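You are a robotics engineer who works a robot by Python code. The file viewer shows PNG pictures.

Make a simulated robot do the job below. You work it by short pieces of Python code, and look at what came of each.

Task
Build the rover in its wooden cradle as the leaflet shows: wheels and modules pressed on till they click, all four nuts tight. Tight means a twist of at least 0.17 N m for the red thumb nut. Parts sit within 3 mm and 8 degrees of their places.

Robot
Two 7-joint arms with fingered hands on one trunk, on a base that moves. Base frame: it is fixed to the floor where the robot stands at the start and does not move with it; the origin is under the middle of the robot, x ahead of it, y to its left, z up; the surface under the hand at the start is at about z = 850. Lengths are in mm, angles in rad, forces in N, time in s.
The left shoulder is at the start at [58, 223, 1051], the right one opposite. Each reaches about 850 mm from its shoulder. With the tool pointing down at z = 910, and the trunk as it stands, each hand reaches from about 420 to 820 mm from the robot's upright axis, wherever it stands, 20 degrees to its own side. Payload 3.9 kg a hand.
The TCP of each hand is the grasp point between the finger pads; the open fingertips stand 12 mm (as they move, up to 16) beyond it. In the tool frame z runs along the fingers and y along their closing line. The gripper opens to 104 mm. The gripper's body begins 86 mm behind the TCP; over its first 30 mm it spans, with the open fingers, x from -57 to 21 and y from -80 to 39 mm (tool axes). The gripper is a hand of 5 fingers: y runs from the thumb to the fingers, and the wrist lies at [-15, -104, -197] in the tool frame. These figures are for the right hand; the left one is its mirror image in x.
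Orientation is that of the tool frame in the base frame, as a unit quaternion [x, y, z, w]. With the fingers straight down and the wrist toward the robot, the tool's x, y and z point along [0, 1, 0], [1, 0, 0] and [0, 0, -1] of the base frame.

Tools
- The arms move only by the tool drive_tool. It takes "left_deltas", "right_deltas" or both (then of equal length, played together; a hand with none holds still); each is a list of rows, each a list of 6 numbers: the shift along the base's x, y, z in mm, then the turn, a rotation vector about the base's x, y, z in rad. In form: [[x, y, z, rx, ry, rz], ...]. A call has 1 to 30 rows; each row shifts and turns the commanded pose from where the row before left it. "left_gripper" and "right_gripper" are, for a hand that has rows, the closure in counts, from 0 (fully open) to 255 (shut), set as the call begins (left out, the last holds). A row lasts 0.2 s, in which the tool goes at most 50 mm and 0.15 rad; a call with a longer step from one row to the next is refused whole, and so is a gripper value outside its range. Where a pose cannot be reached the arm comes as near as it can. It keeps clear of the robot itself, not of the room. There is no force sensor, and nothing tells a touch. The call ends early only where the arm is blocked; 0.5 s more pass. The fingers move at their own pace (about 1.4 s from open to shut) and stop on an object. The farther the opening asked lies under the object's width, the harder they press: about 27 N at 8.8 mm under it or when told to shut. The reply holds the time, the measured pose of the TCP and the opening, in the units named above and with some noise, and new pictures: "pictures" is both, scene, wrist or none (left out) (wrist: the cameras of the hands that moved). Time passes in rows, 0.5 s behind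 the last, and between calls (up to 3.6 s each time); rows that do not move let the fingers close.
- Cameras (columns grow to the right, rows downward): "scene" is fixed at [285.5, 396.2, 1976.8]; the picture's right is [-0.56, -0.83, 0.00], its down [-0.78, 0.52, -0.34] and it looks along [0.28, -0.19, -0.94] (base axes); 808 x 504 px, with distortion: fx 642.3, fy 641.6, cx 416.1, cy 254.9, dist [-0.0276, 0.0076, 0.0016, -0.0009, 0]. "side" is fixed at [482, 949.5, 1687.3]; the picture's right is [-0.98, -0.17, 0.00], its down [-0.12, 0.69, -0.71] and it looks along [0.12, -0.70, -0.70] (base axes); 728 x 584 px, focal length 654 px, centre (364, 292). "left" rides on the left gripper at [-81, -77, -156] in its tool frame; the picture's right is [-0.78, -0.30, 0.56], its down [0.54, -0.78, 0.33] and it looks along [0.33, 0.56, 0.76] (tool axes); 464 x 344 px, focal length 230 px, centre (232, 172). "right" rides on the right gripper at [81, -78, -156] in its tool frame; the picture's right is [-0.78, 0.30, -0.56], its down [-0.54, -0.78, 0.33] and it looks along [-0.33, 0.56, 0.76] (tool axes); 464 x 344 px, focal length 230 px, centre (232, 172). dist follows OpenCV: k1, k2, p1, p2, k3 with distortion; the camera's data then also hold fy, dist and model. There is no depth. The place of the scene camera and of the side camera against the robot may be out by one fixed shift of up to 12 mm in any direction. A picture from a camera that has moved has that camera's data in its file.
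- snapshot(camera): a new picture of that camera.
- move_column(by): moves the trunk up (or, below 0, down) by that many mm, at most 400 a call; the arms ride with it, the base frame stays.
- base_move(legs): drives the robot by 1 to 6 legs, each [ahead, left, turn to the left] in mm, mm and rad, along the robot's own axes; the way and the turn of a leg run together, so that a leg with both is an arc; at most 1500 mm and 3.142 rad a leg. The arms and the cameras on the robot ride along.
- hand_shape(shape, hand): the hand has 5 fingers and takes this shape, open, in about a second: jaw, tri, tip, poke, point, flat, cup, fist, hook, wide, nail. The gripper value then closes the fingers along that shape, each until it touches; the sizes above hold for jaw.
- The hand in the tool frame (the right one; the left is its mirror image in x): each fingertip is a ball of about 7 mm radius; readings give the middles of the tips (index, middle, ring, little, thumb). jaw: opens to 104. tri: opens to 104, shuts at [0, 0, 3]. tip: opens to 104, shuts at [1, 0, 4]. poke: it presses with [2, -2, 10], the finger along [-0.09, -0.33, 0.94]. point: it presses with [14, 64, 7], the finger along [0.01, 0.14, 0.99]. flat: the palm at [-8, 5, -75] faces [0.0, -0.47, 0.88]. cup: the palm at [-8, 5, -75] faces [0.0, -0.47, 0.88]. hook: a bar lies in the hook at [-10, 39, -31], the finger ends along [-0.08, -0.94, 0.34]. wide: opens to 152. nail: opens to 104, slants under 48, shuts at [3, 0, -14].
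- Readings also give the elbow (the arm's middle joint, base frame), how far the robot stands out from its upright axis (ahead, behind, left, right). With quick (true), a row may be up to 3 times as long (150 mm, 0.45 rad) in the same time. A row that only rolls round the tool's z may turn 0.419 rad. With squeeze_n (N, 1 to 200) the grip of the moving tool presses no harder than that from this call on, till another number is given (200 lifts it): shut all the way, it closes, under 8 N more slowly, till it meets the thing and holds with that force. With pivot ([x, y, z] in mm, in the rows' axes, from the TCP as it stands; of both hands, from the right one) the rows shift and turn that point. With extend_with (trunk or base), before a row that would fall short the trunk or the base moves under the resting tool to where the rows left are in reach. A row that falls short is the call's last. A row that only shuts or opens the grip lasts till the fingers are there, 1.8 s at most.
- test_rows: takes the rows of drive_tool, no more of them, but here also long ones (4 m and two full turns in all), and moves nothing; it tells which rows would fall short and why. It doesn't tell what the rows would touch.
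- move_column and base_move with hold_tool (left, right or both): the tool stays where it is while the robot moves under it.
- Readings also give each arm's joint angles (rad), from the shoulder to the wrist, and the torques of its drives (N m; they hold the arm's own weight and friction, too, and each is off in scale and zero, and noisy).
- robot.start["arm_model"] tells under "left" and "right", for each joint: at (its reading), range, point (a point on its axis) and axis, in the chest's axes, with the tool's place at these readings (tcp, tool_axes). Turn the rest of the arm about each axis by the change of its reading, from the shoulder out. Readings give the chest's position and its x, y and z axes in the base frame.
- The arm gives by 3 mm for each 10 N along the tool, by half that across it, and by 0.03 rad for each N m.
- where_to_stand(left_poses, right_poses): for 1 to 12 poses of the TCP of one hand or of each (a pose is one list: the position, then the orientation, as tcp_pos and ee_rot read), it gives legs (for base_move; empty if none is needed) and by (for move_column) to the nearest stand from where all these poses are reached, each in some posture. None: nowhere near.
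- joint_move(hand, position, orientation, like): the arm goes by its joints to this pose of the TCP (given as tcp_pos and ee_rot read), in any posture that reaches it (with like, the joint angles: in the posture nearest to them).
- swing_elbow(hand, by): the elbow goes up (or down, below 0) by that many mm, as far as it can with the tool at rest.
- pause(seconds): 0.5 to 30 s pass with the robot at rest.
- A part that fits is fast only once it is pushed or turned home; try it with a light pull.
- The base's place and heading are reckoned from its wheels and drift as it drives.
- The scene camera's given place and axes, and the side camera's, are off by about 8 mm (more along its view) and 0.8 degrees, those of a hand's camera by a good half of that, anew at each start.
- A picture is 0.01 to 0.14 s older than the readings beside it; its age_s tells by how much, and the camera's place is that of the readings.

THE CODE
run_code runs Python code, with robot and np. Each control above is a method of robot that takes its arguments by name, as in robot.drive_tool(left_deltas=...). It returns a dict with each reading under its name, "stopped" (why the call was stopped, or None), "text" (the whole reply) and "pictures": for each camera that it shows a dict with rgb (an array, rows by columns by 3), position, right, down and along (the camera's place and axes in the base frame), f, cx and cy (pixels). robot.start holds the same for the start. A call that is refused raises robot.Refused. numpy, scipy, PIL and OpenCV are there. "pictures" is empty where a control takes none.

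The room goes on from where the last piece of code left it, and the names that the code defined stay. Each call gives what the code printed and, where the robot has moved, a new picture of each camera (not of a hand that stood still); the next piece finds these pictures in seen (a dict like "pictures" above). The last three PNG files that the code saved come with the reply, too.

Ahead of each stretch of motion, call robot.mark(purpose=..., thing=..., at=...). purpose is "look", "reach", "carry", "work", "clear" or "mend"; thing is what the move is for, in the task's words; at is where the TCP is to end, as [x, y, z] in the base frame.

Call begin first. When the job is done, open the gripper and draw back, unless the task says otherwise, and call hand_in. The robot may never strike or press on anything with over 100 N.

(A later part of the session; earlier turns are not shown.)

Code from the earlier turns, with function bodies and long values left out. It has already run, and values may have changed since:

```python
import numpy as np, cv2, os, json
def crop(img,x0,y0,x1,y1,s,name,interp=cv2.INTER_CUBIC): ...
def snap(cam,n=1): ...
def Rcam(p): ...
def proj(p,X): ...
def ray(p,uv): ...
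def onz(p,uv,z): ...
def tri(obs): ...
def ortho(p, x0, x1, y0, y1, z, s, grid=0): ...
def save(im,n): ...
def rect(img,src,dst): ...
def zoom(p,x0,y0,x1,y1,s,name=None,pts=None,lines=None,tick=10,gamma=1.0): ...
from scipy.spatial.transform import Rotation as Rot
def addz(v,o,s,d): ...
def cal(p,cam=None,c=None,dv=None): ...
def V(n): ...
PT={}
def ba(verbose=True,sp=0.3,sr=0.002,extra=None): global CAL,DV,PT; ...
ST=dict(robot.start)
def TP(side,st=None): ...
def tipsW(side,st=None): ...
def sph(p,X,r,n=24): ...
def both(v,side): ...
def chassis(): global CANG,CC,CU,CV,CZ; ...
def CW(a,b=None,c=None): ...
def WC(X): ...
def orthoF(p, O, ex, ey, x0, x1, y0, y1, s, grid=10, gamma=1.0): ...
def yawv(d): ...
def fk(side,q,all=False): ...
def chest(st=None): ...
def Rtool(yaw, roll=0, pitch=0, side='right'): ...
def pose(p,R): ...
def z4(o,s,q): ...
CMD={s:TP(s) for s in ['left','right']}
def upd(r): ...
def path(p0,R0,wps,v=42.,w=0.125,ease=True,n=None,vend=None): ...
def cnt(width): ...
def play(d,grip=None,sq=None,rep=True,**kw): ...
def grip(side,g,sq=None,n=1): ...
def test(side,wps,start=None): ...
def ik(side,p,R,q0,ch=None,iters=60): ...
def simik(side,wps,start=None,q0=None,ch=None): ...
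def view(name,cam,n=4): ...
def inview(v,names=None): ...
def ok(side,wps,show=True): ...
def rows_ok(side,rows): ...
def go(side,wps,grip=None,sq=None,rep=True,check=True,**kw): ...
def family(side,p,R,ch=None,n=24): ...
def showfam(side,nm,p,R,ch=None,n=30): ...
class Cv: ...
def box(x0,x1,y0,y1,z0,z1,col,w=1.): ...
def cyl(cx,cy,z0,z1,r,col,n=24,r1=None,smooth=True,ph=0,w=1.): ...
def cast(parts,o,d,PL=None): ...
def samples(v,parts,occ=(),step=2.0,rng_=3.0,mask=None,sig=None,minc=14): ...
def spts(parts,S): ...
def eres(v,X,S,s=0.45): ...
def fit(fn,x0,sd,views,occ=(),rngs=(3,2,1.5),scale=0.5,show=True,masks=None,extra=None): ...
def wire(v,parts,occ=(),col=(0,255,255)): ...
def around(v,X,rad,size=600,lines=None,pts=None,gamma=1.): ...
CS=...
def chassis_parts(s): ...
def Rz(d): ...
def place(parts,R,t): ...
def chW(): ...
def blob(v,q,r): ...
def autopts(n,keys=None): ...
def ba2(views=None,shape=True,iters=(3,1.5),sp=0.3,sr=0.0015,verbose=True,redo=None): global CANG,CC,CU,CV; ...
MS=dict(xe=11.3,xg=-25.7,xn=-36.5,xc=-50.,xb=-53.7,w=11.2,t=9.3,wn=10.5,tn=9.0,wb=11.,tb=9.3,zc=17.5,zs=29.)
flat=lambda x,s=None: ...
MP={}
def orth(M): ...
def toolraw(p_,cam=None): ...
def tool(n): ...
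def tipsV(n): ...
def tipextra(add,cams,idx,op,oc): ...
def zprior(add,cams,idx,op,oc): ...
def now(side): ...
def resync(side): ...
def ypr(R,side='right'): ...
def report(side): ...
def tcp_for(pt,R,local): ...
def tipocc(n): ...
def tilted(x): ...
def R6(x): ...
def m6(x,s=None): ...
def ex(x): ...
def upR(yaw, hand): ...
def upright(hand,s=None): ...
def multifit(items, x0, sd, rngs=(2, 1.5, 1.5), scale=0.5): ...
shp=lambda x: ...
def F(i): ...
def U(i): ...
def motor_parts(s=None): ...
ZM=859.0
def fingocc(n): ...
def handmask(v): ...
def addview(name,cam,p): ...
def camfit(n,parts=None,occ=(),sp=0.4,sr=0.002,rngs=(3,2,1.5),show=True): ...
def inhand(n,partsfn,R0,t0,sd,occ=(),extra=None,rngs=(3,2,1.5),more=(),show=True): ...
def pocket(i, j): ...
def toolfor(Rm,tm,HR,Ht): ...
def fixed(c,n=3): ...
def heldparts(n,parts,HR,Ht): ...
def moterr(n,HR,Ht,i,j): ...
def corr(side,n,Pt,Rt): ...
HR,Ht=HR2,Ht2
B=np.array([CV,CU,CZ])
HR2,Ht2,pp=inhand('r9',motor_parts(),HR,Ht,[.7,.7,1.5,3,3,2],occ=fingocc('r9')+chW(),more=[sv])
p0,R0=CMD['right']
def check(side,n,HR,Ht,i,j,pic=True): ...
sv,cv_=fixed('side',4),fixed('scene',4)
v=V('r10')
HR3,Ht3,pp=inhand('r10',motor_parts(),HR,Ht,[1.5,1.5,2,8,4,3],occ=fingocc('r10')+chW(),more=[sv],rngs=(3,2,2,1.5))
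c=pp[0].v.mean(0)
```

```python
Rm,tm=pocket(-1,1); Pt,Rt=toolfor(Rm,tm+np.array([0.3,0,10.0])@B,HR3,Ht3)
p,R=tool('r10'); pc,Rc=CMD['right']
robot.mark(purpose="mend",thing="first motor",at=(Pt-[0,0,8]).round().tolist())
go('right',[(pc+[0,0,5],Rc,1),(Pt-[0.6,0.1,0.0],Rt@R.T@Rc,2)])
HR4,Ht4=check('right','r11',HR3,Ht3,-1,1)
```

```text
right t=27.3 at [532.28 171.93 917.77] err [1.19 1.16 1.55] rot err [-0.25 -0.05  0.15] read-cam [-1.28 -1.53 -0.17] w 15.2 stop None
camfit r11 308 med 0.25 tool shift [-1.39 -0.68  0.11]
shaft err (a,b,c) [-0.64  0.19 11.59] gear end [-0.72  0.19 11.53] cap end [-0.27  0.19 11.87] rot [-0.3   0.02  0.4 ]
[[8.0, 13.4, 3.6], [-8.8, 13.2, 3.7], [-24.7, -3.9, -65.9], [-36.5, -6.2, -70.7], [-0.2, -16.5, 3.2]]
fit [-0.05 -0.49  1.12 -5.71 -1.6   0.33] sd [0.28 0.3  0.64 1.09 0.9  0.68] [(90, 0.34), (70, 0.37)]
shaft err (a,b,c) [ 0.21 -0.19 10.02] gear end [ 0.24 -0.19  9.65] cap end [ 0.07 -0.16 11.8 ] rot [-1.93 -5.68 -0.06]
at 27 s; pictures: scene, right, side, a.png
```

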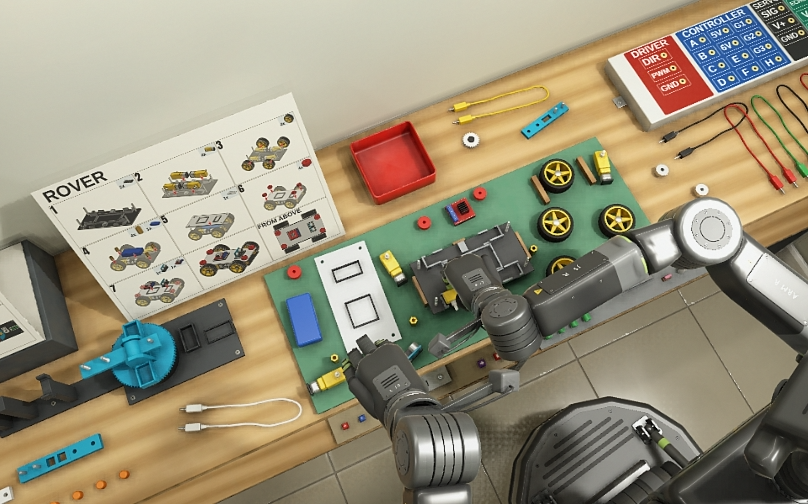

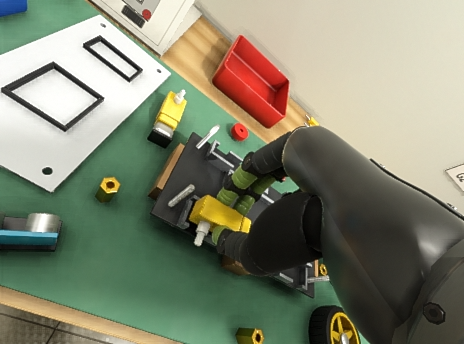

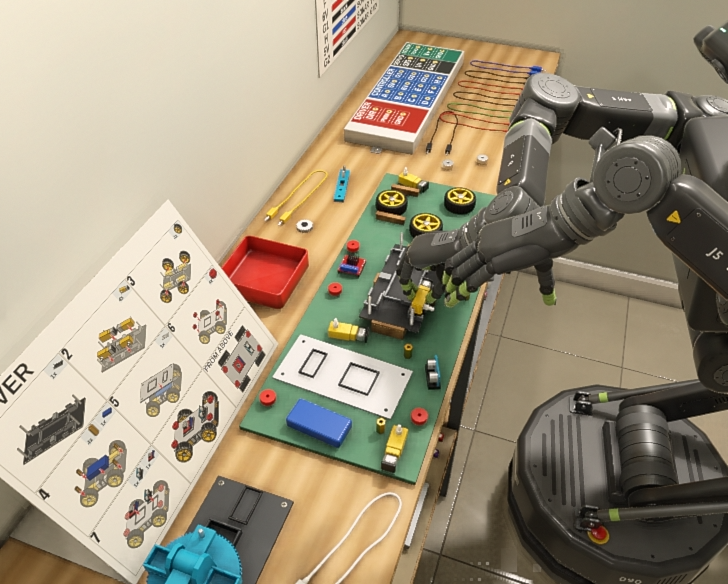

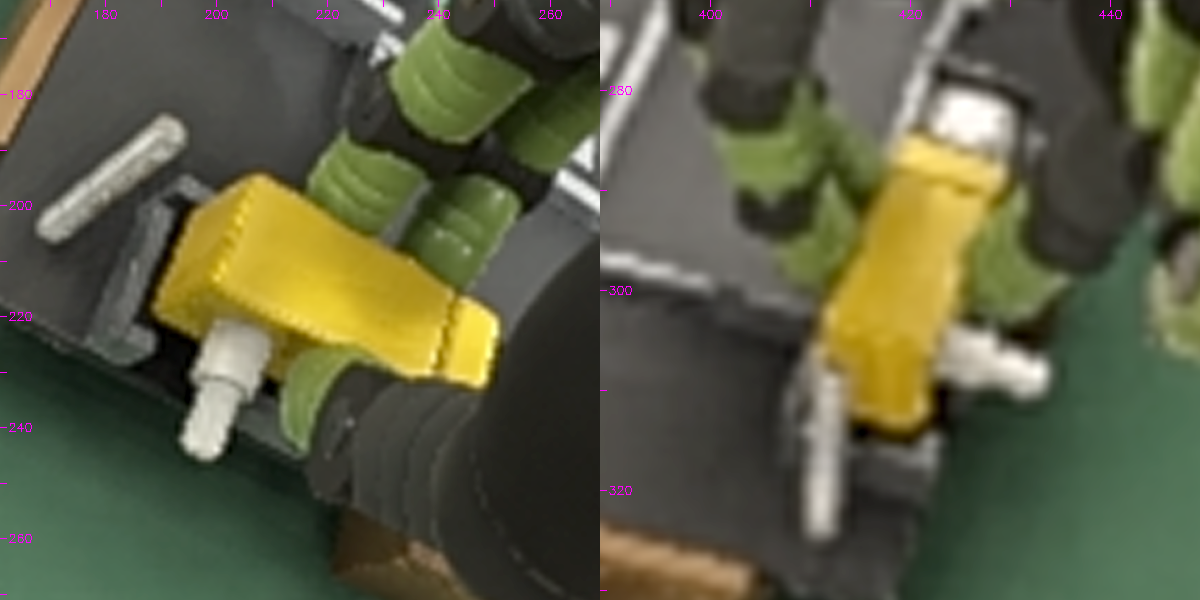

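```python
def rotabout(pose_,piv,rv):
    D=Rot.from_rotvec(rv).as_matrix(); return piv+D@(pose_[0]-piv),D@pose_[1]
p,R=tool('r11'); pc,Rc=CMD['right']; piv=p+R@Ht4+(R@HR4)@[-10,11.1,0]; print(WC(piv))
piv=piv+(pc-p)
w1=rotabout((pc,Rc),piv,np.radians([1.2,1.5,0])@B); w2=rotabout((pc,Rc),piv,np.radians([1.7,5.0,0])@B)
robot.mark(purpose="carry",thing="first motor",at=(w2[0]-[0,0,8]).round().tolist())
go('right',[(w1[0]+np.array([0,0.3,-4])@B,w1[1],2),(w2[0]+np.array([-0.7,0.3,-8.5])@B,w2[1],2)])
HR5,Ht5=check('right','r12',HR4,Ht4,-1,1)
```

```text
[-37.54  50.49  10.42]
right t=28.7 at [534.81 170.24 908.69] err [2.48 0.07 1.06] rot err [-0.2  -0.12  0.16] read-cam [-2.11  0.66  1.61] w 14.5 stop None
camfit r12 289 med 0.25 tool shift [-1.86 -0.69  0.18]
shaft err (a,b,c) [ 1.45 -1.17  1.46] gear end [ 1.46 -1.17  1.42] cap end [ 1.37 -1.17  1.65] rot [-0.21 -0.68 -0.08]
[[8.0, 13.4, 3.6], [-7.7, 13.3, 2.8], [-24.7, -3.9, -65.9], [-36.5, -6.2, -70.7], [-0.2, -16.5, 3.2]]
fit [ 0.93  0.15  0.41  1.41 -3.5  -0.04] sd [0.33 0.31 0.67 1.3  1.28 0.84] [(80, 0.3), (56, 0.36)]
shaft err (a,b,c) [ 1.31 -1.    0.32] gear end [ 1.32 -1.02 -0.39] cap end [ 1.25 -0.89  3.73] rot [-3.69  0.76 -0.09]
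at 29 s; pictures: scene, right, side, a.png
```

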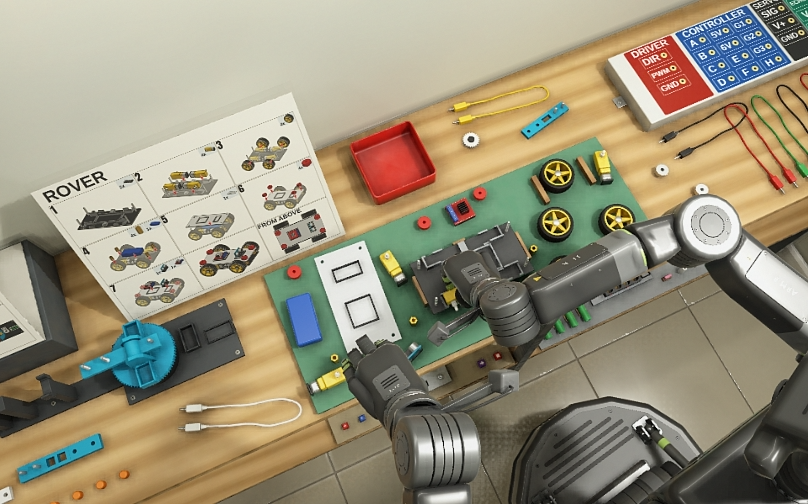

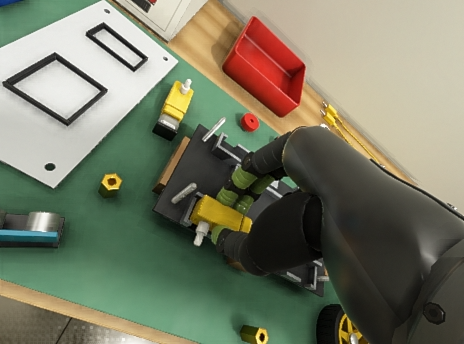

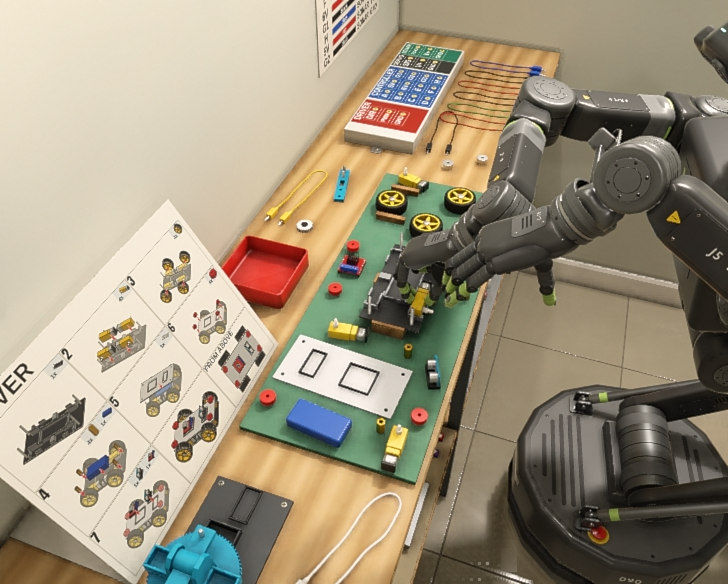

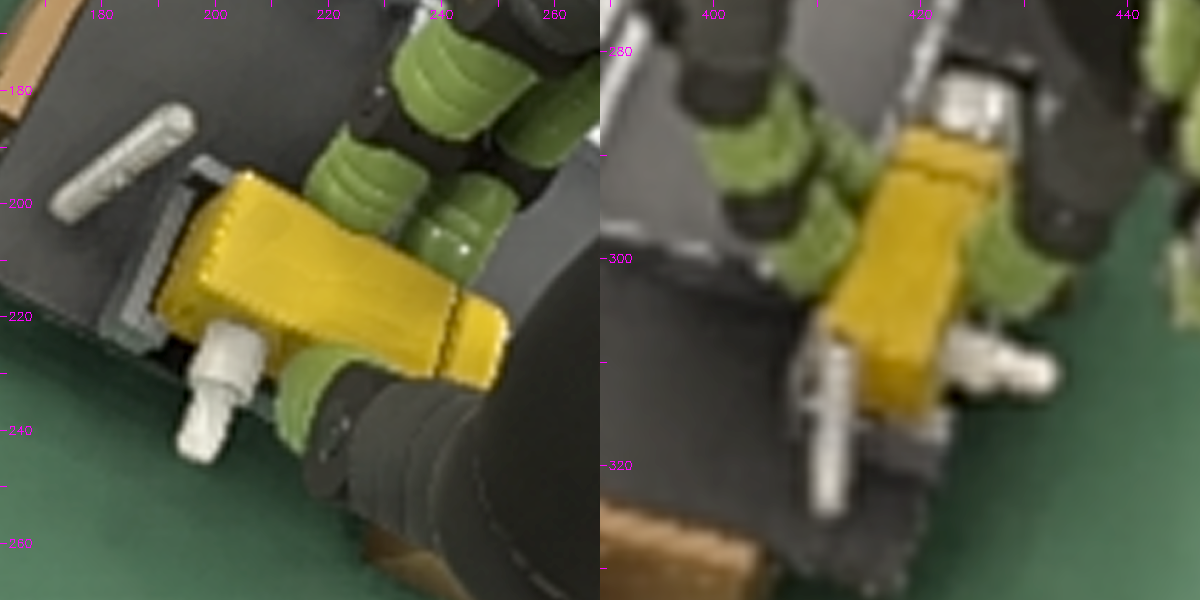

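```python
sv=fixed('side',4); v=V('r12')
HR5,Ht5,pp=inhand('r12',motor_parts(),HR5,Ht5,[1.5,1.5,3,5,8,3],occ=fingocc('r12')+chW(),more=[sv],rngs=(3,2,2,1.5)); moterr('r12',HR5,Ht5,-1,1)
print('cap bottom corners',WC(pp[3].v)[np.argsort(WC(pp[3].v)[:,2])[:4]],'\ngear',WC(pp[0].v)[np.argsort(WC(pp[0].v)[:,2])[:4]])
c=pp[0].v.mean(0); save(np.hstack([around(v,c,36,700,gamma=.7,lines=wire(v,pp+chW())),around(sv,c,42,700,gamma=.7,lines=wire(sv,pp+chW()))]),'a.png')
```

```text
fit [ 0.24 -0.04 -0.43 -0.02 -1.38  0.22] sd [0.39 0.38 0.83 1.45 1.42 1.  ] [(77, 0.24), (54, 0.3)]
shaft err (a,b,c) [ 1.32 -1.08  0.43] gear end [ 1.38 -1.12 -0.54] cap end [ 1.03 -0.87  5.12] rot [-5.07  0.77 -0.35]
cap bottom corners [[-28.92   9.57   5.34]
 [-46.92   9.69   5.58]
 [-28.95   5.59   5.69]
 [-46.94   5.71   5.93]] 
gear [[-28.3   70.08  -0.63]
 [-46.9   70.2   -0.39]
 [-28.5   33.02   2.65]
 [-47.1   33.15   2.9 ]]
at 29 s; pictures: a.png
```

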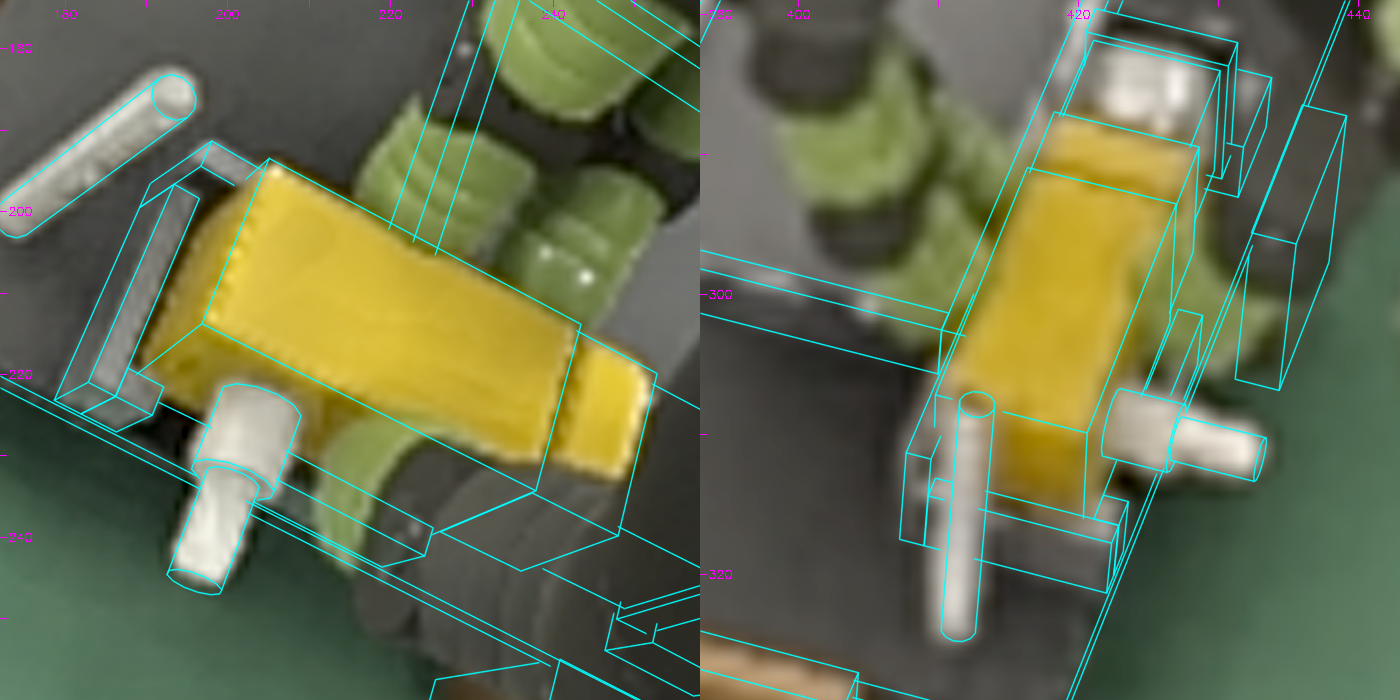

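```python
p,R=tool('r12'); pc,Rc=CMD['right']; piv=CW(-38,71,0)+(pc-p); sh=np.array([-0.5,2.4,0.3])@B
w2=rotabout((pc,Rc),piv,np.radians([3.5,0,0])@B)
go('right',[(pc+sh,Rc,2),(w2[0]+sh+np.array([0,-0.9,0.3])@B,w2[1],2)])
HR6,Ht6=check('right','r13',HR4,Ht4,-1,1)
```

```text
right t=30.0 at [532.44 170.71 908.38] err [0.6  0.42 1.7 ] rot err [-0.22  0.05  0.09] read-cam [-1.44 -1.01  0.22] w 13.7 stop None
camfit r13 284 med 0.25 tool shift [-1.31 -0.73 -0.15]
shaft err (a,b,c) [-0.44 -0.32  1.67] gear end [-0.42 -0.34  2.3 ] cap end [-0.54 -0.24 -1.35] rot [ 3.27 -0.53 -0.13]
[[8.0, 13.4, 3.6], [-8.6, 12.9, 4.5], [-24.7, -3.9, -65.9], [-36.5, -6.2, -70.7], [0.0, -15.2, 4.0]]
fit [0.51 0.39 0.64 0.78 0.64 0.19] sd [0.31 0.31 0.66 1.35 1.21 0.83] [(79, 0.3), (52, 0.27)]
shaft err (a,b,c) [-0.15  0.36  1.26] gear end [-0.09  0.33  2.01] cap end [-0.41  0.49 -2.36] rot [ 3.92  0.26 -0.27]
at 30 s; pictures: scene, right, side, a.png
```

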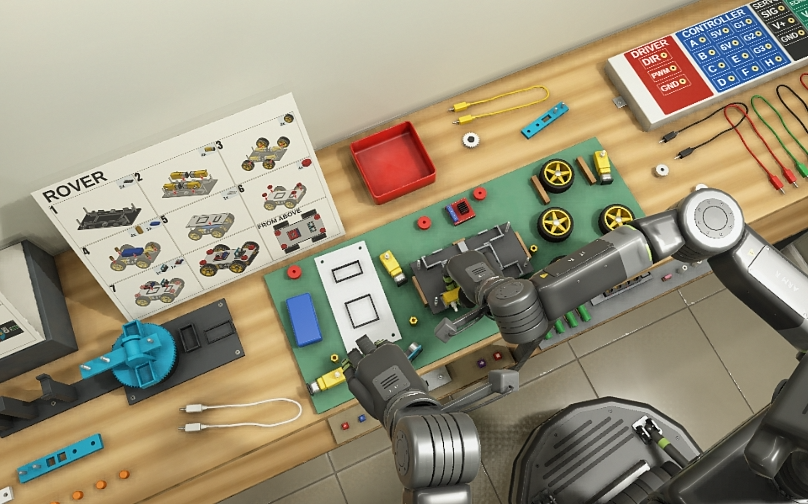

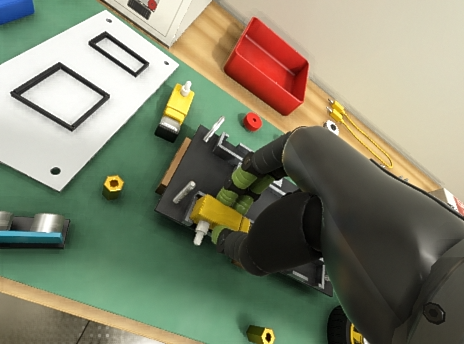

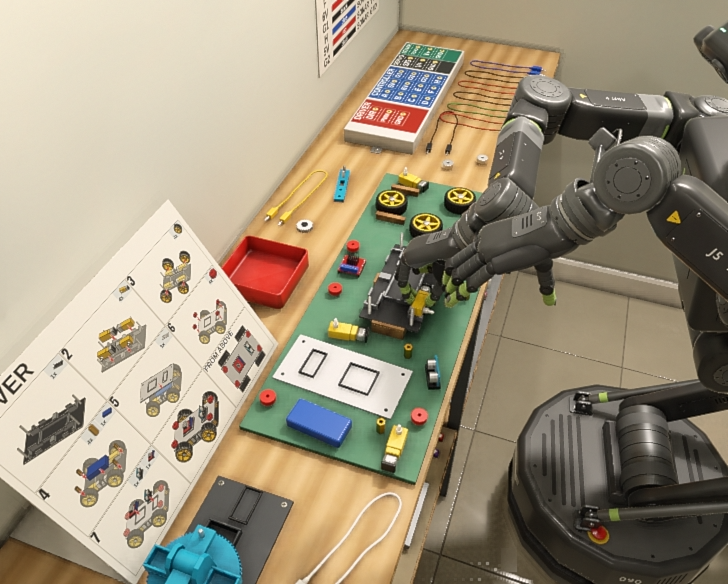

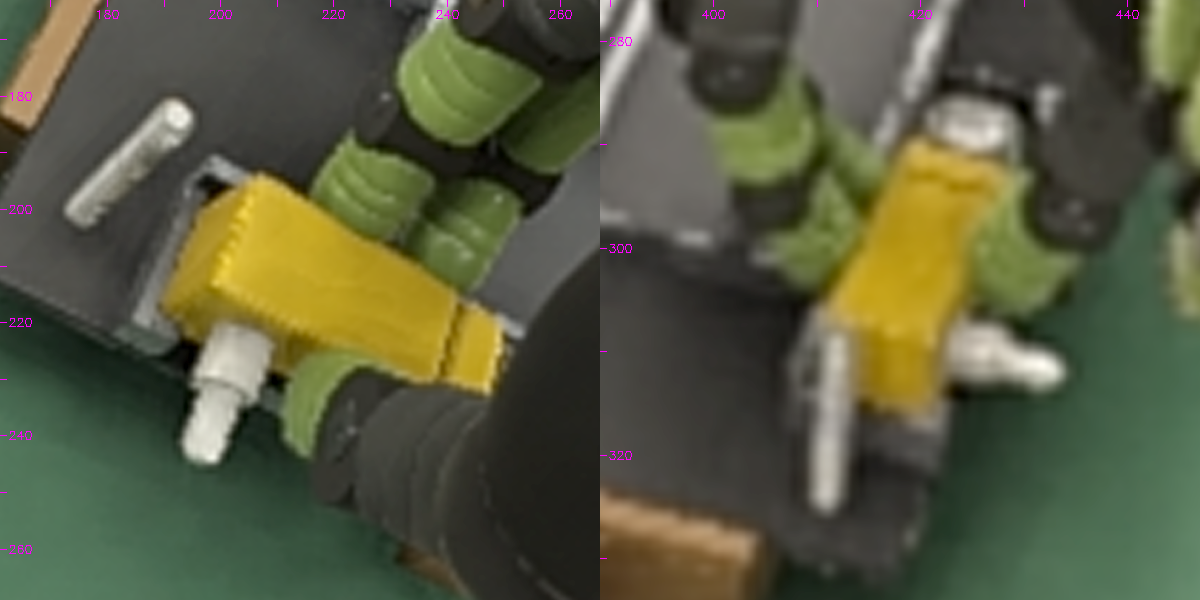

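```python
robot.mark(purpose="clear",thing="first motor",at=[535,165,960])
grip('right',cnt(34))
pc,Rc=CMD['right']
m4=MP['m4']; y4=m4[2]+90; s4=yawv(y4+180); R4=Rtool(y4)
P4=np.r_[m4[:2],ZM]-10*s4; hov=tcp_for(P4+[0,0,56],R4,[0,24,4.3])
robot.mark(purpose="reach",thing="second motor",at=(hov-[0,0,24]).round().tolist())
go('right',[(pc+[0,0,30],Rc,2),(pc+[0,-40,70],Rtool(-3)),(hov+[-5,60,45],Rtool(y4-12)),(hov,R4,3)])
v=view('r14','right'); v=camfit('r14',occ=place(motor_parts(),*pocket(-1,1)))
sv,cv_=fixed('side'),fixed('scene')
def seat(i,j,vs):
    Rm,tm=pocket(i,j); fn=lambda x:place(motor_parts(),Rot.from_rotvec(np.radians(x[3:])@B).as_matrix()@Rm,tm+x[:3]@B)
    x=fit(fn,np.zeros(6),[1,1,2,3,3,2],vs,occ=chW()); return fn(x)
pp=seat(-1,1,[sv,cv_,v]); c=pp[0].v.mean(0)
m4=fit(flat,m4,[2,2,3],[v,V('right0'),V('scene0'),V('side0')])
save(np.hstack([around(v,P4+[-15,5,15],60,560,lines=wire(v,flat(m4))),around(sv,c,55,560,lines=wire(sv,pp)),around(cv_,c,55,560)]),'a.png')
print(PT['matFR'],PT['matNR'],ST['right_fingertips'])
```

```text
right t=31.8 at [533.8  170.94 907.27] err [1.95 0.66 0.58] rot err [-0.24  0.17  0.08] read-cam [-2.4  -1.04  0.83] w 33.9 stop None
right t=35.5 at [ 603.96 -231.25  920.04] err [0.97 1.8  0.74] rot err [ 0.03 -0.23  0.11] read-cam [-1.36 -1.35  0.06] w 34.0 stop None
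camfit r14 76 med 0.26 tool shift [0.06 0.15 0.12]
fit [ 0.59  0.92 -0.62  1.34  0.93 -0.27] sd [0.36 0.43 0.85 1.23 1.83 0.79] [(77, 0.36), (81, 0.26)]
fit [ 609.41 -222.38  -26.04] sd [0.15 0.14 0.54] [(164, 0.2), (76, 0.23), (83, 0.27), (80, 0.39)]
[ 654.46 -250.7   858.03] [ 386.2  -206.29  858.03] [[8.1, 23.9, 4.0], [-8.1, 23.7, 4.0], [-24.6, -7.1, -55.4], [-35.6, -7.9, -61.9], [0.7, -24.6, 2.3]]
at 36 s; pictures: scene, right, side, a.png
```

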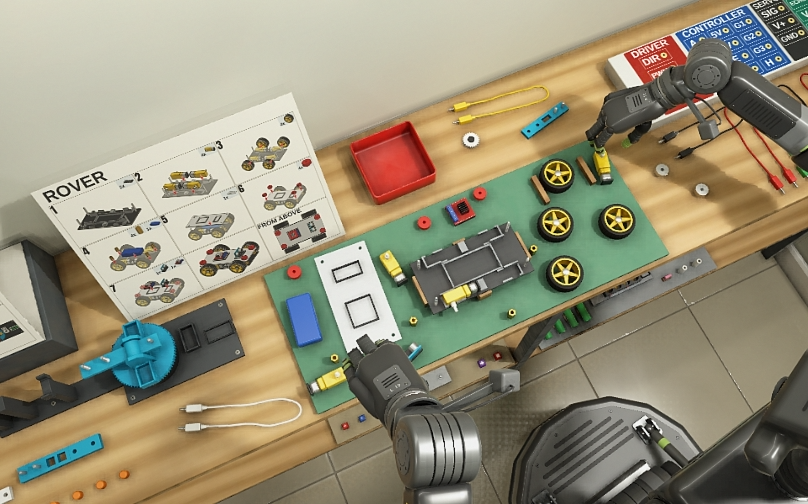

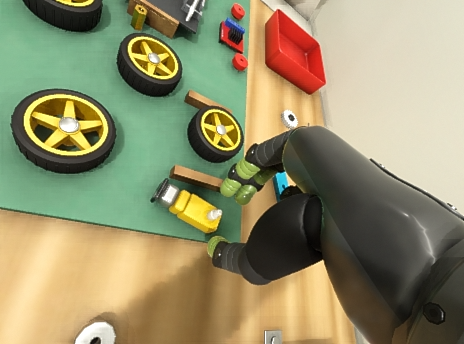

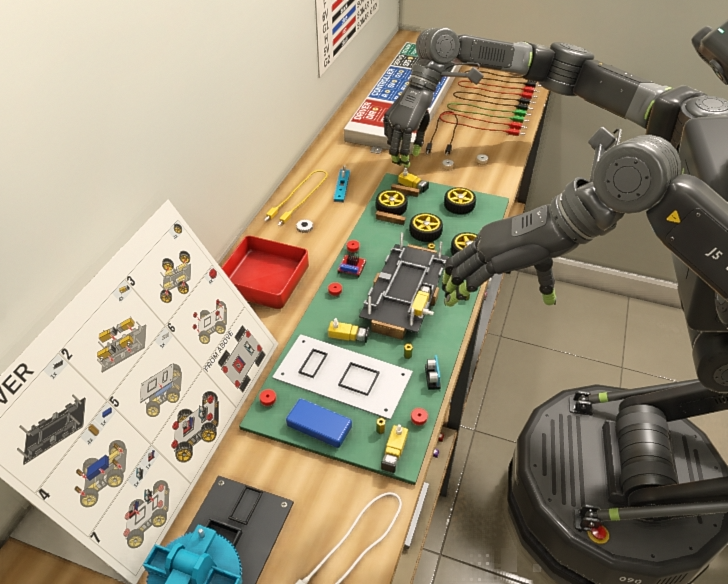

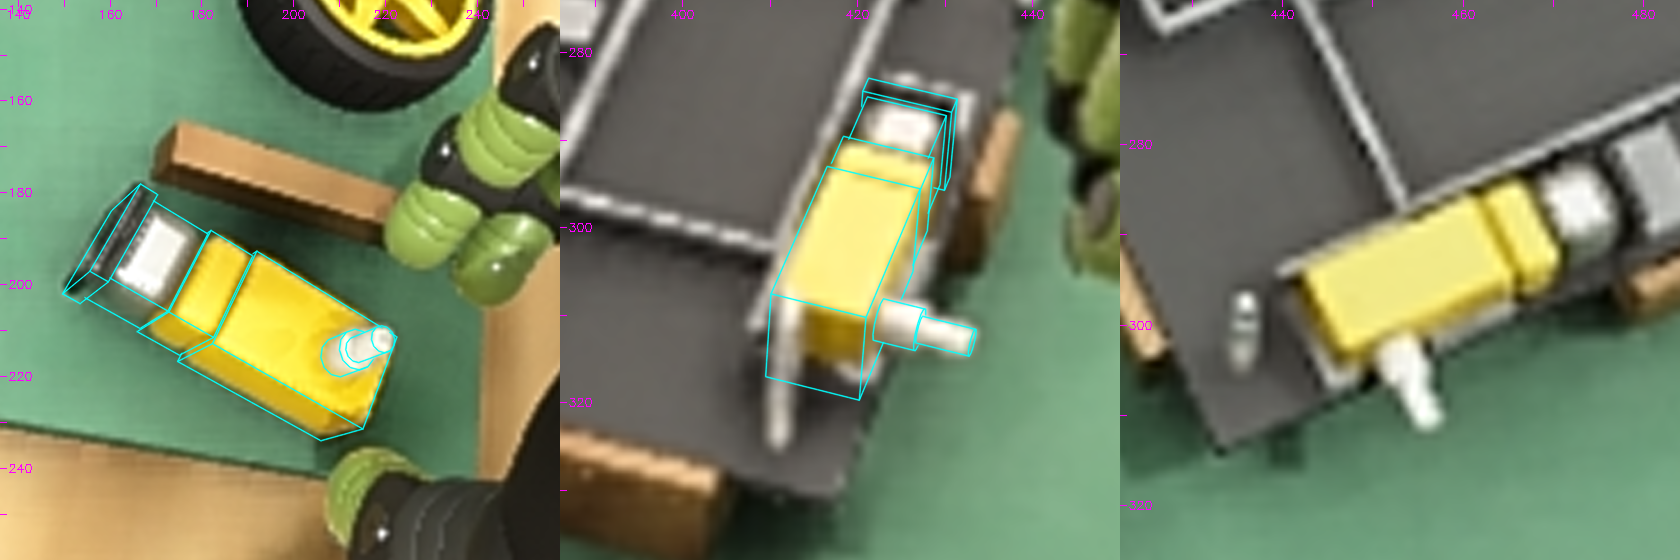

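```python
def groove_roll(side,n,m,sdir,Rh,xg=-14.5,gl=None):
    """roll a flat motor toward the thumb with the groove of the two fingers; ends over the gearbox"""
    tips=np.array(ST[side+'_fingertips']); gl=(tips[0]+tips[1])/2
    off=CMD[side][0]-tool(n)[0]; S=np.r_[m[:2],ZM]; e=yawv(m[2])
    T=lambda s_,h:tcp_for(S+s_*sdir+[0,0,h],Rh,gl)+off
    rad=np.hypot(14.6,32); a0=np.arctan2(-14.6,32)
    w=[(T(-10,42),Rh,1.5),(T(-9,32.5),Rh,1.5)]+[(T(11.1+rad*np.sin(a0+p),rad*np.cos(a0+p)),Rh,1.3) for p in np.radians([0,15,30,45,60])]
    w+=[(T(37.5,30),Rh,1.5),(T(38.5,39),Rh,1.3),(S+20.4*sdir+xg*e+[0,0,42]+off,Rh,3)]
    return w
R4=Rtool(m4[2]+90); s4=yawv(m4[2]-90); w=groove_roll('right','r14',m4,s4,R4)
robot.mark(purpose="work",thing="second motor, rolled onto its narrow side",at=w[-1][0].round().tolist())
go('right',w,v=14)
v=view('r15','right'); sv=fixed('side')
mu=fit(upright(-1),[*(m4[:2]+20.4*s4[:2]),m4[2]],[3,3,5],[v],rngs=(4,3,2,1.5))
c=np.r_[mu[:2],ZM+10]-20*yawv(mu[2])
save(np.hstack([around(v,c,50,650,lines=wire(v,upright(-1)(mu))),around(sv,c,50,650,lines=wire(sv,upright(-1)(mu)))]),'a.png')
```

```text
right t=39.7 at [ 586.75 -235.78  899.58] err [ 0.35  0.51 -0.56] rot err [ 0.01 -0.09  0.03] read-cam [-1.85 -0.72  2.12] w 34.1 stop None
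fit [ 599.9  -243.28  -27.22] sd [0.19 0.23 0.73] [(115, 0.28)]
at 40 s; pictures: scene, right, side, a.png
```

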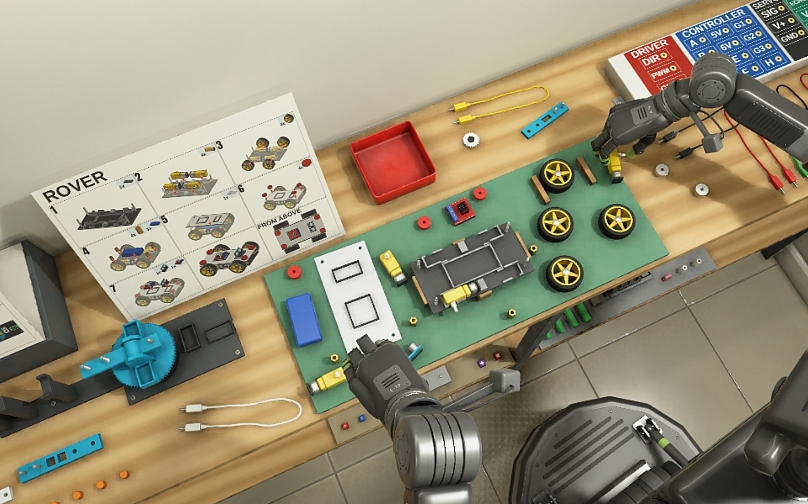

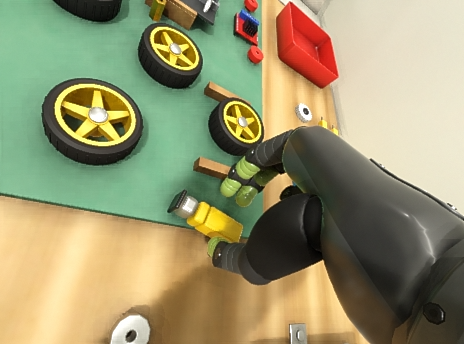

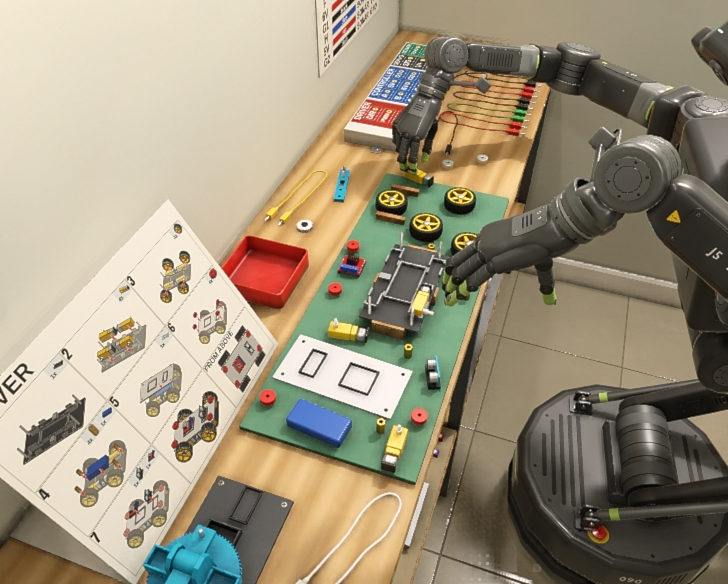

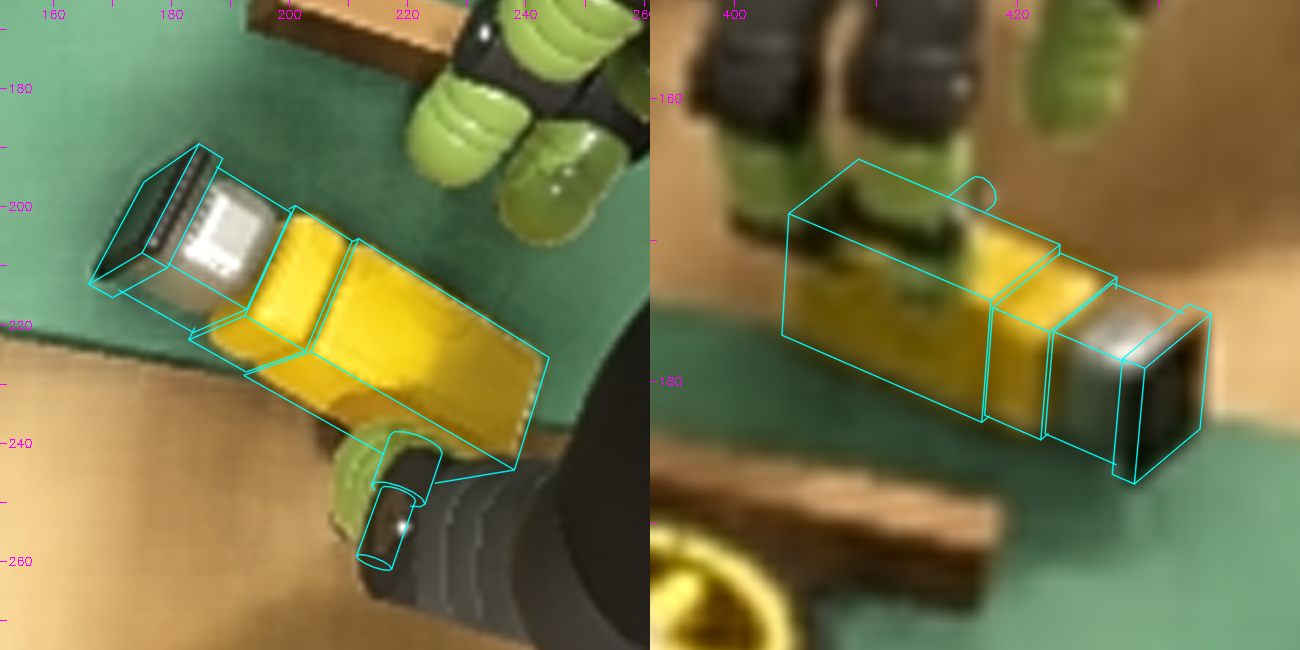

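```python
def tiltpose(i,j,c0,pitch,roll,inn,out):
    Rm,tm=pocket(i,j); E=j*CU; Sx=i*CV
    D=Rot.from_rotvec(np.cross(CZ,Sx)*np.radians(roll)).as_matrix()@Rot.from_rotvec(np.cross(E,CZ)*np.radians(pitch)).as_matrix()
    Q=tm-21.2*E-MS['w']*CZ
    return D@Rm,Q+D@(tm-Q)+c0*CZ-inn*Sx+out*E
def gripmotor(side,n,n2,mu,hand,yaw,xg=-15.5,h=22.3):
    Rg=Rtool(yaw); G=np.r_[mu[:2],ZM+h]+xg*yawv(mu[2]); pc,Rc=corr(side,n,G,Rg)
    go(side,[(pc+[0,0,9],Rc,1.5),(pc-[0,0,1.0],Rc,2)],v=10,rep=False); grip(side,255,sq=18)
    v=view(n2,side); xm=fit(upright(hand),mu,[2,2,2],[v]); p,R=tool(n2); print(ST[side+'_fingertips'])
    return R.T@upR(xm[2],hand),R.T@(np.r_[xm[:2],ZM+MS['w']]-p)
robot.mark(purpose="reach",thing="second motor",at=[586,-236,881])
HR,Ht=gripmotor('right','r15','r16',mu,-1,mu[2]+90); print(HR,Ht)
Pt,Rt=toolfor(*tiltpose(-1,-1,21,4,5,-1,1.5),HR,Ht); p0,R0=CMD['right']
robot.mark(purpose="carry",thing="second motor",at=toolfor(*pocket(-1,-1),HR,Ht)[0].round().tolist())
go('right',[(p0+[0,0,40],R0,2),(p0+[-8,40,70],Rz(-8)@R0),(Pt+[5,-25,32],Rz(6)@Rt),(Pt,Rt,2.5)])
PLACED=place(motor_parts(),*pocket(-1,1))
def world(): return chW()+PLACED
def tilterr(n,HR,Ht,i,j):
    p,R=tool(n); Ra,ta=R@HR,p+R@Ht; Rm,tm=pocket(i,j); E=j*CU; Sx=i*CV; D=Ra@Rm.T
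    Q0=tm-21.2*E-MS['w']*CZ; d=ta+D@(Q0-tm)-Q0; rv=np.degrees(Rot.from_matrix(D).as_rotvec())
    print('c0 %.2f pitch %.2f roll %.2f inn %.2f out %.2f yaw %.2f'%(d[2],rv@np.cross(E,CZ),rv@np.cross(CZ,Sx),-d@Sx,d@E,rv[2]))
def check(side,n,HR,Ht,i,j,sd=[.8,.7,1.0,2.5,2.5,2],others=('side',),sp=0.8):
    v=view(n,side); v=camfit(n,occ=heldparts(n,motor_parts(),HR,Ht)+PLACED,sp=sp); tilterr(n,HR,Ht,i,j)
    fx=[fixed(c) for c in others]; HR2,Ht2,pp=inhand(n,motor_parts(),HR,Ht,sd,occ=fingocc(n)+world(),more=fx); tilterr(n,HR2,Ht2,i,j)
    c=pp[0].v.mean(0)*0.7+0.3*pp[3].v.mean(0); sv=fx[0] if fx else fixed('side')
    save(np.hstack([around(v,c,50,600,gamma=.75,lines=wire(v,pp,world())),around(sv,c,55,600,gamma=.75,lines=wire(sv,pp,world()))]),'a.png')
    return HR2,Ht2
HR,Ht=check('right','r17',HR,Ht,-1,-1,others=())
```

```text
right t=42.5 at [ 587.24 -237.39  881.33] err [ 1.47 -0.69  0.47] rot err [ 0.05 -0.1   0.2 ] read-cam [-1.04  0.29 -0.83] w 15.6 stop None
fit [ 600.84 -244.92  -28.97] sd [0.23 0.34 0.79] [(93, 0.47)]
[[8.2, 15.2, 3.8], [-8.6, 13.4, 4.8], [-25.6, -8.0, -57.2], [-35.9, -7.4, -64.4], [1.5, -14.1, 2.6]]
[[-1.    0.    0.03]
 [-0.03  0.   -1.  ]
 [-0.   -1.   -0.  ]] [-15.54  -0.52  11.23]
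right t=46.0 at [514.03  80.44 929.44] err [1.3  0.74 1.69] rot err [-0.32  0.09  0.27] read-cam [-0.63 -0.24  0.26] w 14.2 stop None
camfit r17 816 med 0.27 tool shift [-0.71 -0.52  0.06]
c0 22.72 pitch 4.41 roll 5.03 inn -0.48 out 1.34 yaw 0.37
fit [-0.57  0.2  -0.67 -0.14  0.19  0.46] sd [0.34 0.42 0.73 1.43 1.23 1.09] [(86, 0.35)]
c0 23.47 pitch 4.20 roll 5.18 inn -0.22 out 1.77 yaw -0.08
at 46 s; pictures: scene, right, side, a.png
```

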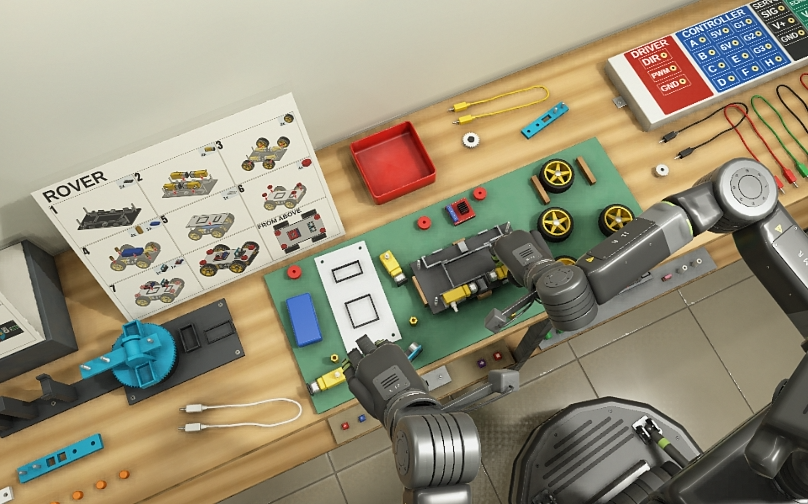

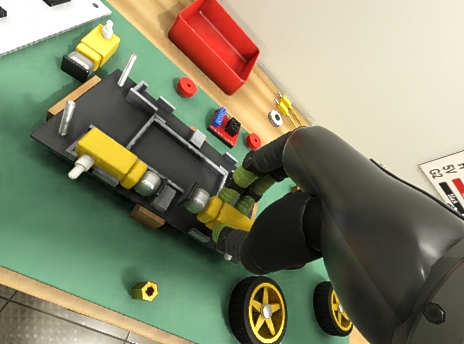

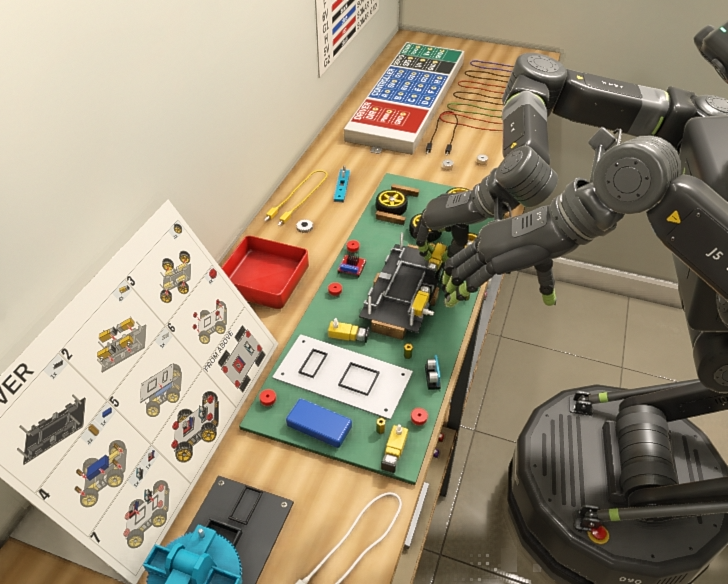

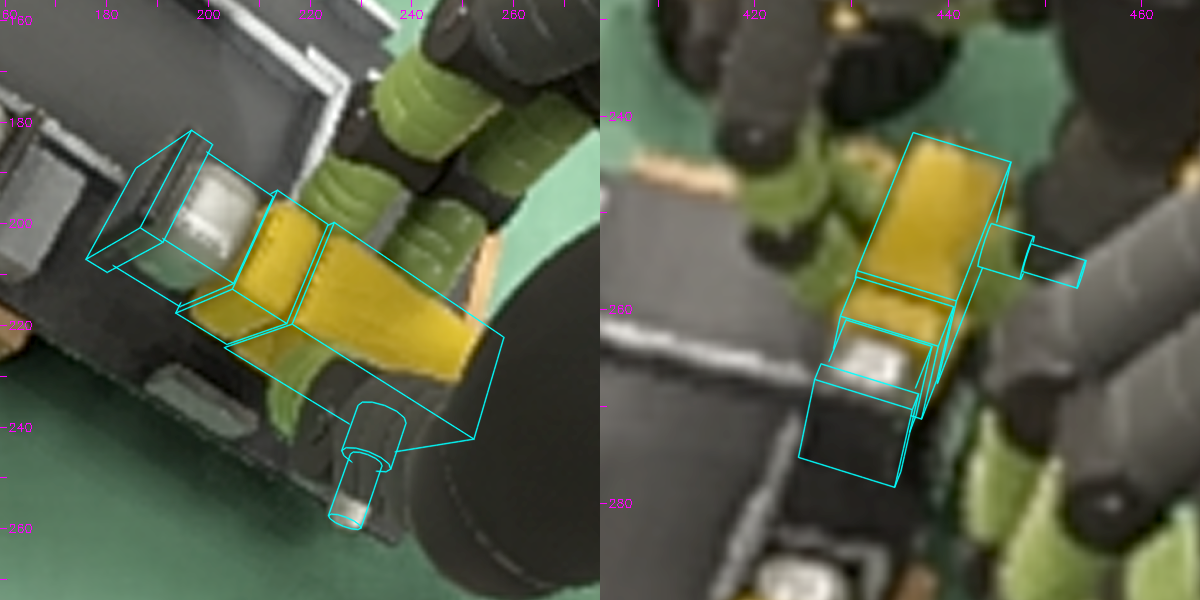

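```python
def insert(side,n,HR,Ht,i,j,cend=2.2):
    seq=[(12,4,5,-0.8,1.5,2.5),(11.3,4,5,2.0,1.5,1),(7.2,4,5,2.0,1.5,1.3),(7.0,4,4,1.8,-1.2,1.2),(4.5,1.5,2.5,1.4,-0.7,1.3),(cend,0,0.5,0.8,0,1.3)]
    return [(*corr(side,n,*toolfor(*tiltpose(i,j,*s[:5]),HR,Ht)),s[5]) for s in seq]
go('right',insert('right','r17',HR,Ht,-1,-1))
HR2,Ht2=check('right','r18',HR,Ht,-1,-1,sd=[1,1,2,4,5,2])
```

```text
right t=48.5 at [517.44  79.3  911.61] err [ 1.91 -0.12  5.34] rot err [ 0.19 -0.34 -0.14] read-cam [-0.14 -0.2   0.19] w 13.8 stop None
camfit r18 785 med 0.35 tool shift [-0.52  0.    0.8 ]
c0 6.64 pitch -0.53 roll 0.79 inn 1.80 out 0.01 yaw -0.53
fit [-0.17 -0.35 -0.36  0.46 -1.38  1.29] sd [0.37 0.42 0.81 1.47 1.12 0.93] [(82, 0.36), (44, 0.63)]
c0 6.87 pitch 0.86 roll 0.38 inn 1.40 out 0.73 yaw -1.82
at 49 s; pictures: scene, right, side, a.png
```

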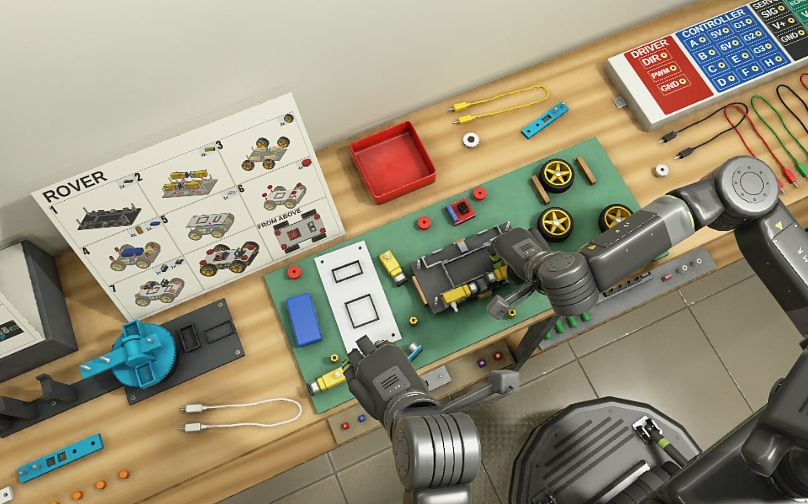

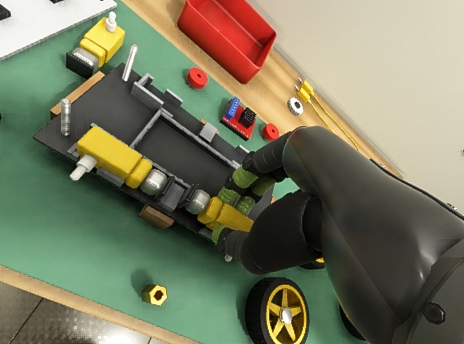

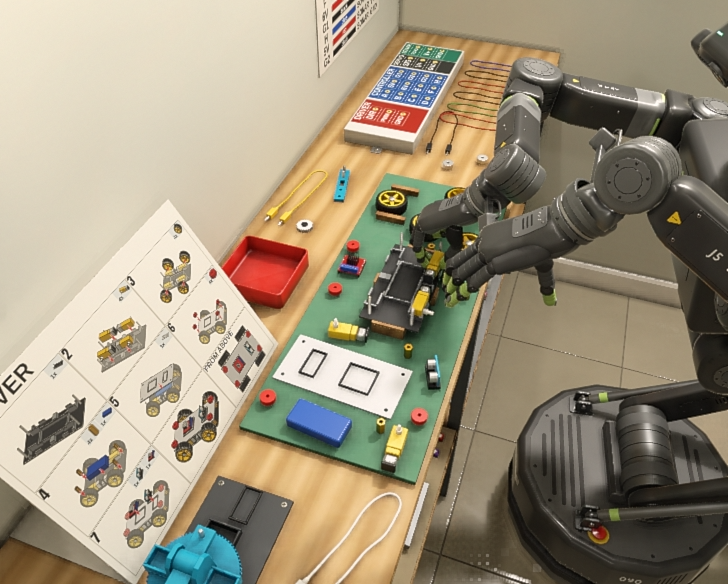

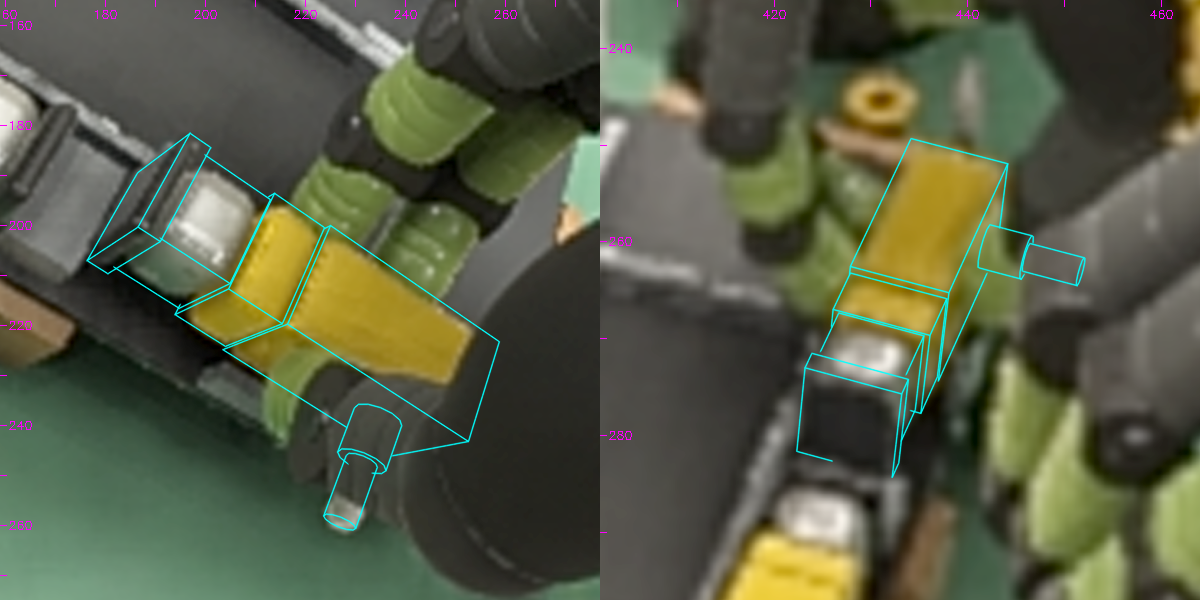

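```python
sv,cv_=fixed('side',4),fixed('scene',4); v=V('r18'); print(ST['right_fingertips'])
pp=heldparts('r18',motor_parts(),HR2,Ht2)
chf=lambda x:place(chassis_parts(CS),Rz(np.degrees(CANG)+x[3])@Rot.from_rotvec(np.radians([x[4],x[5],0])).as_matrix(),CC+x[:3]@B)
xc=fit(chf,np.zeros(6),[2,2,1,1,1,1],[sv,cv_],occ=pp+PLACED,rngs=(2,1.5))
HR3,Ht3,pp=inhand('r18',motor_parts(),HR2,Ht2,[1,1,2,4,5,2],occ=fingocc('r18')+world(),more=[sv,cv_]); tilterr('r18',HR3,Ht3,-1,-1)
print('cap',WC(pp[3].v)[np.argsort(WC(pp[3].v)[:,2])[:4]],'\ngear',WC(pp[0].v)[np.argsort(WC(pp[0].v)[:,2])[:4]])
c=CW(-39,-25,12)
save(np.hstack([around(v,c,42,800,gamma=.6),around(cv_,c,50,800,gamma=.7,lines=wire(cv_,pp,world()))]),'a.png')
```

```text
[[7.3, 14.0, 4.7], [-9.3, 11.7, 3.4], [-24.9, -3.5, -66.4], [-36.8, -5.4, -70.8], [-0.2, -14.8, 2.5]]
fit [ 0.64  0.22 -0.25 -0.18  0.05 -0.11] sd [0.13 0.21 0.33 0.09 0.17 0.3 ] [(471, 0.25), (491, 0.23)]
fit [ 0.01 -0.25 -0.21 -0.15 -0.46  0.52] sd [0.36 0.38 0.79 1.36 1.14 0.88] [(81, 0.3), (49, 0.64), (28, 0.66)]
c0 7.04 pitch 1.31 roll 0.55 inn 1.25 out 0.90 yaw -2.35
cap [[-45.24  -8.     6.82]
 [-45.41 -11.99   6.91]
 [-27.26  -8.73   7.  ]
 [-27.42 -12.73   7.09]] 
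gear [[-46.67 -35.57   6.84]
 [-28.09 -36.33   7.03]
 [-48.2  -72.73   7.69]
 [-29.62 -73.49   7.87]]
at 49 s; pictures: a.png
```

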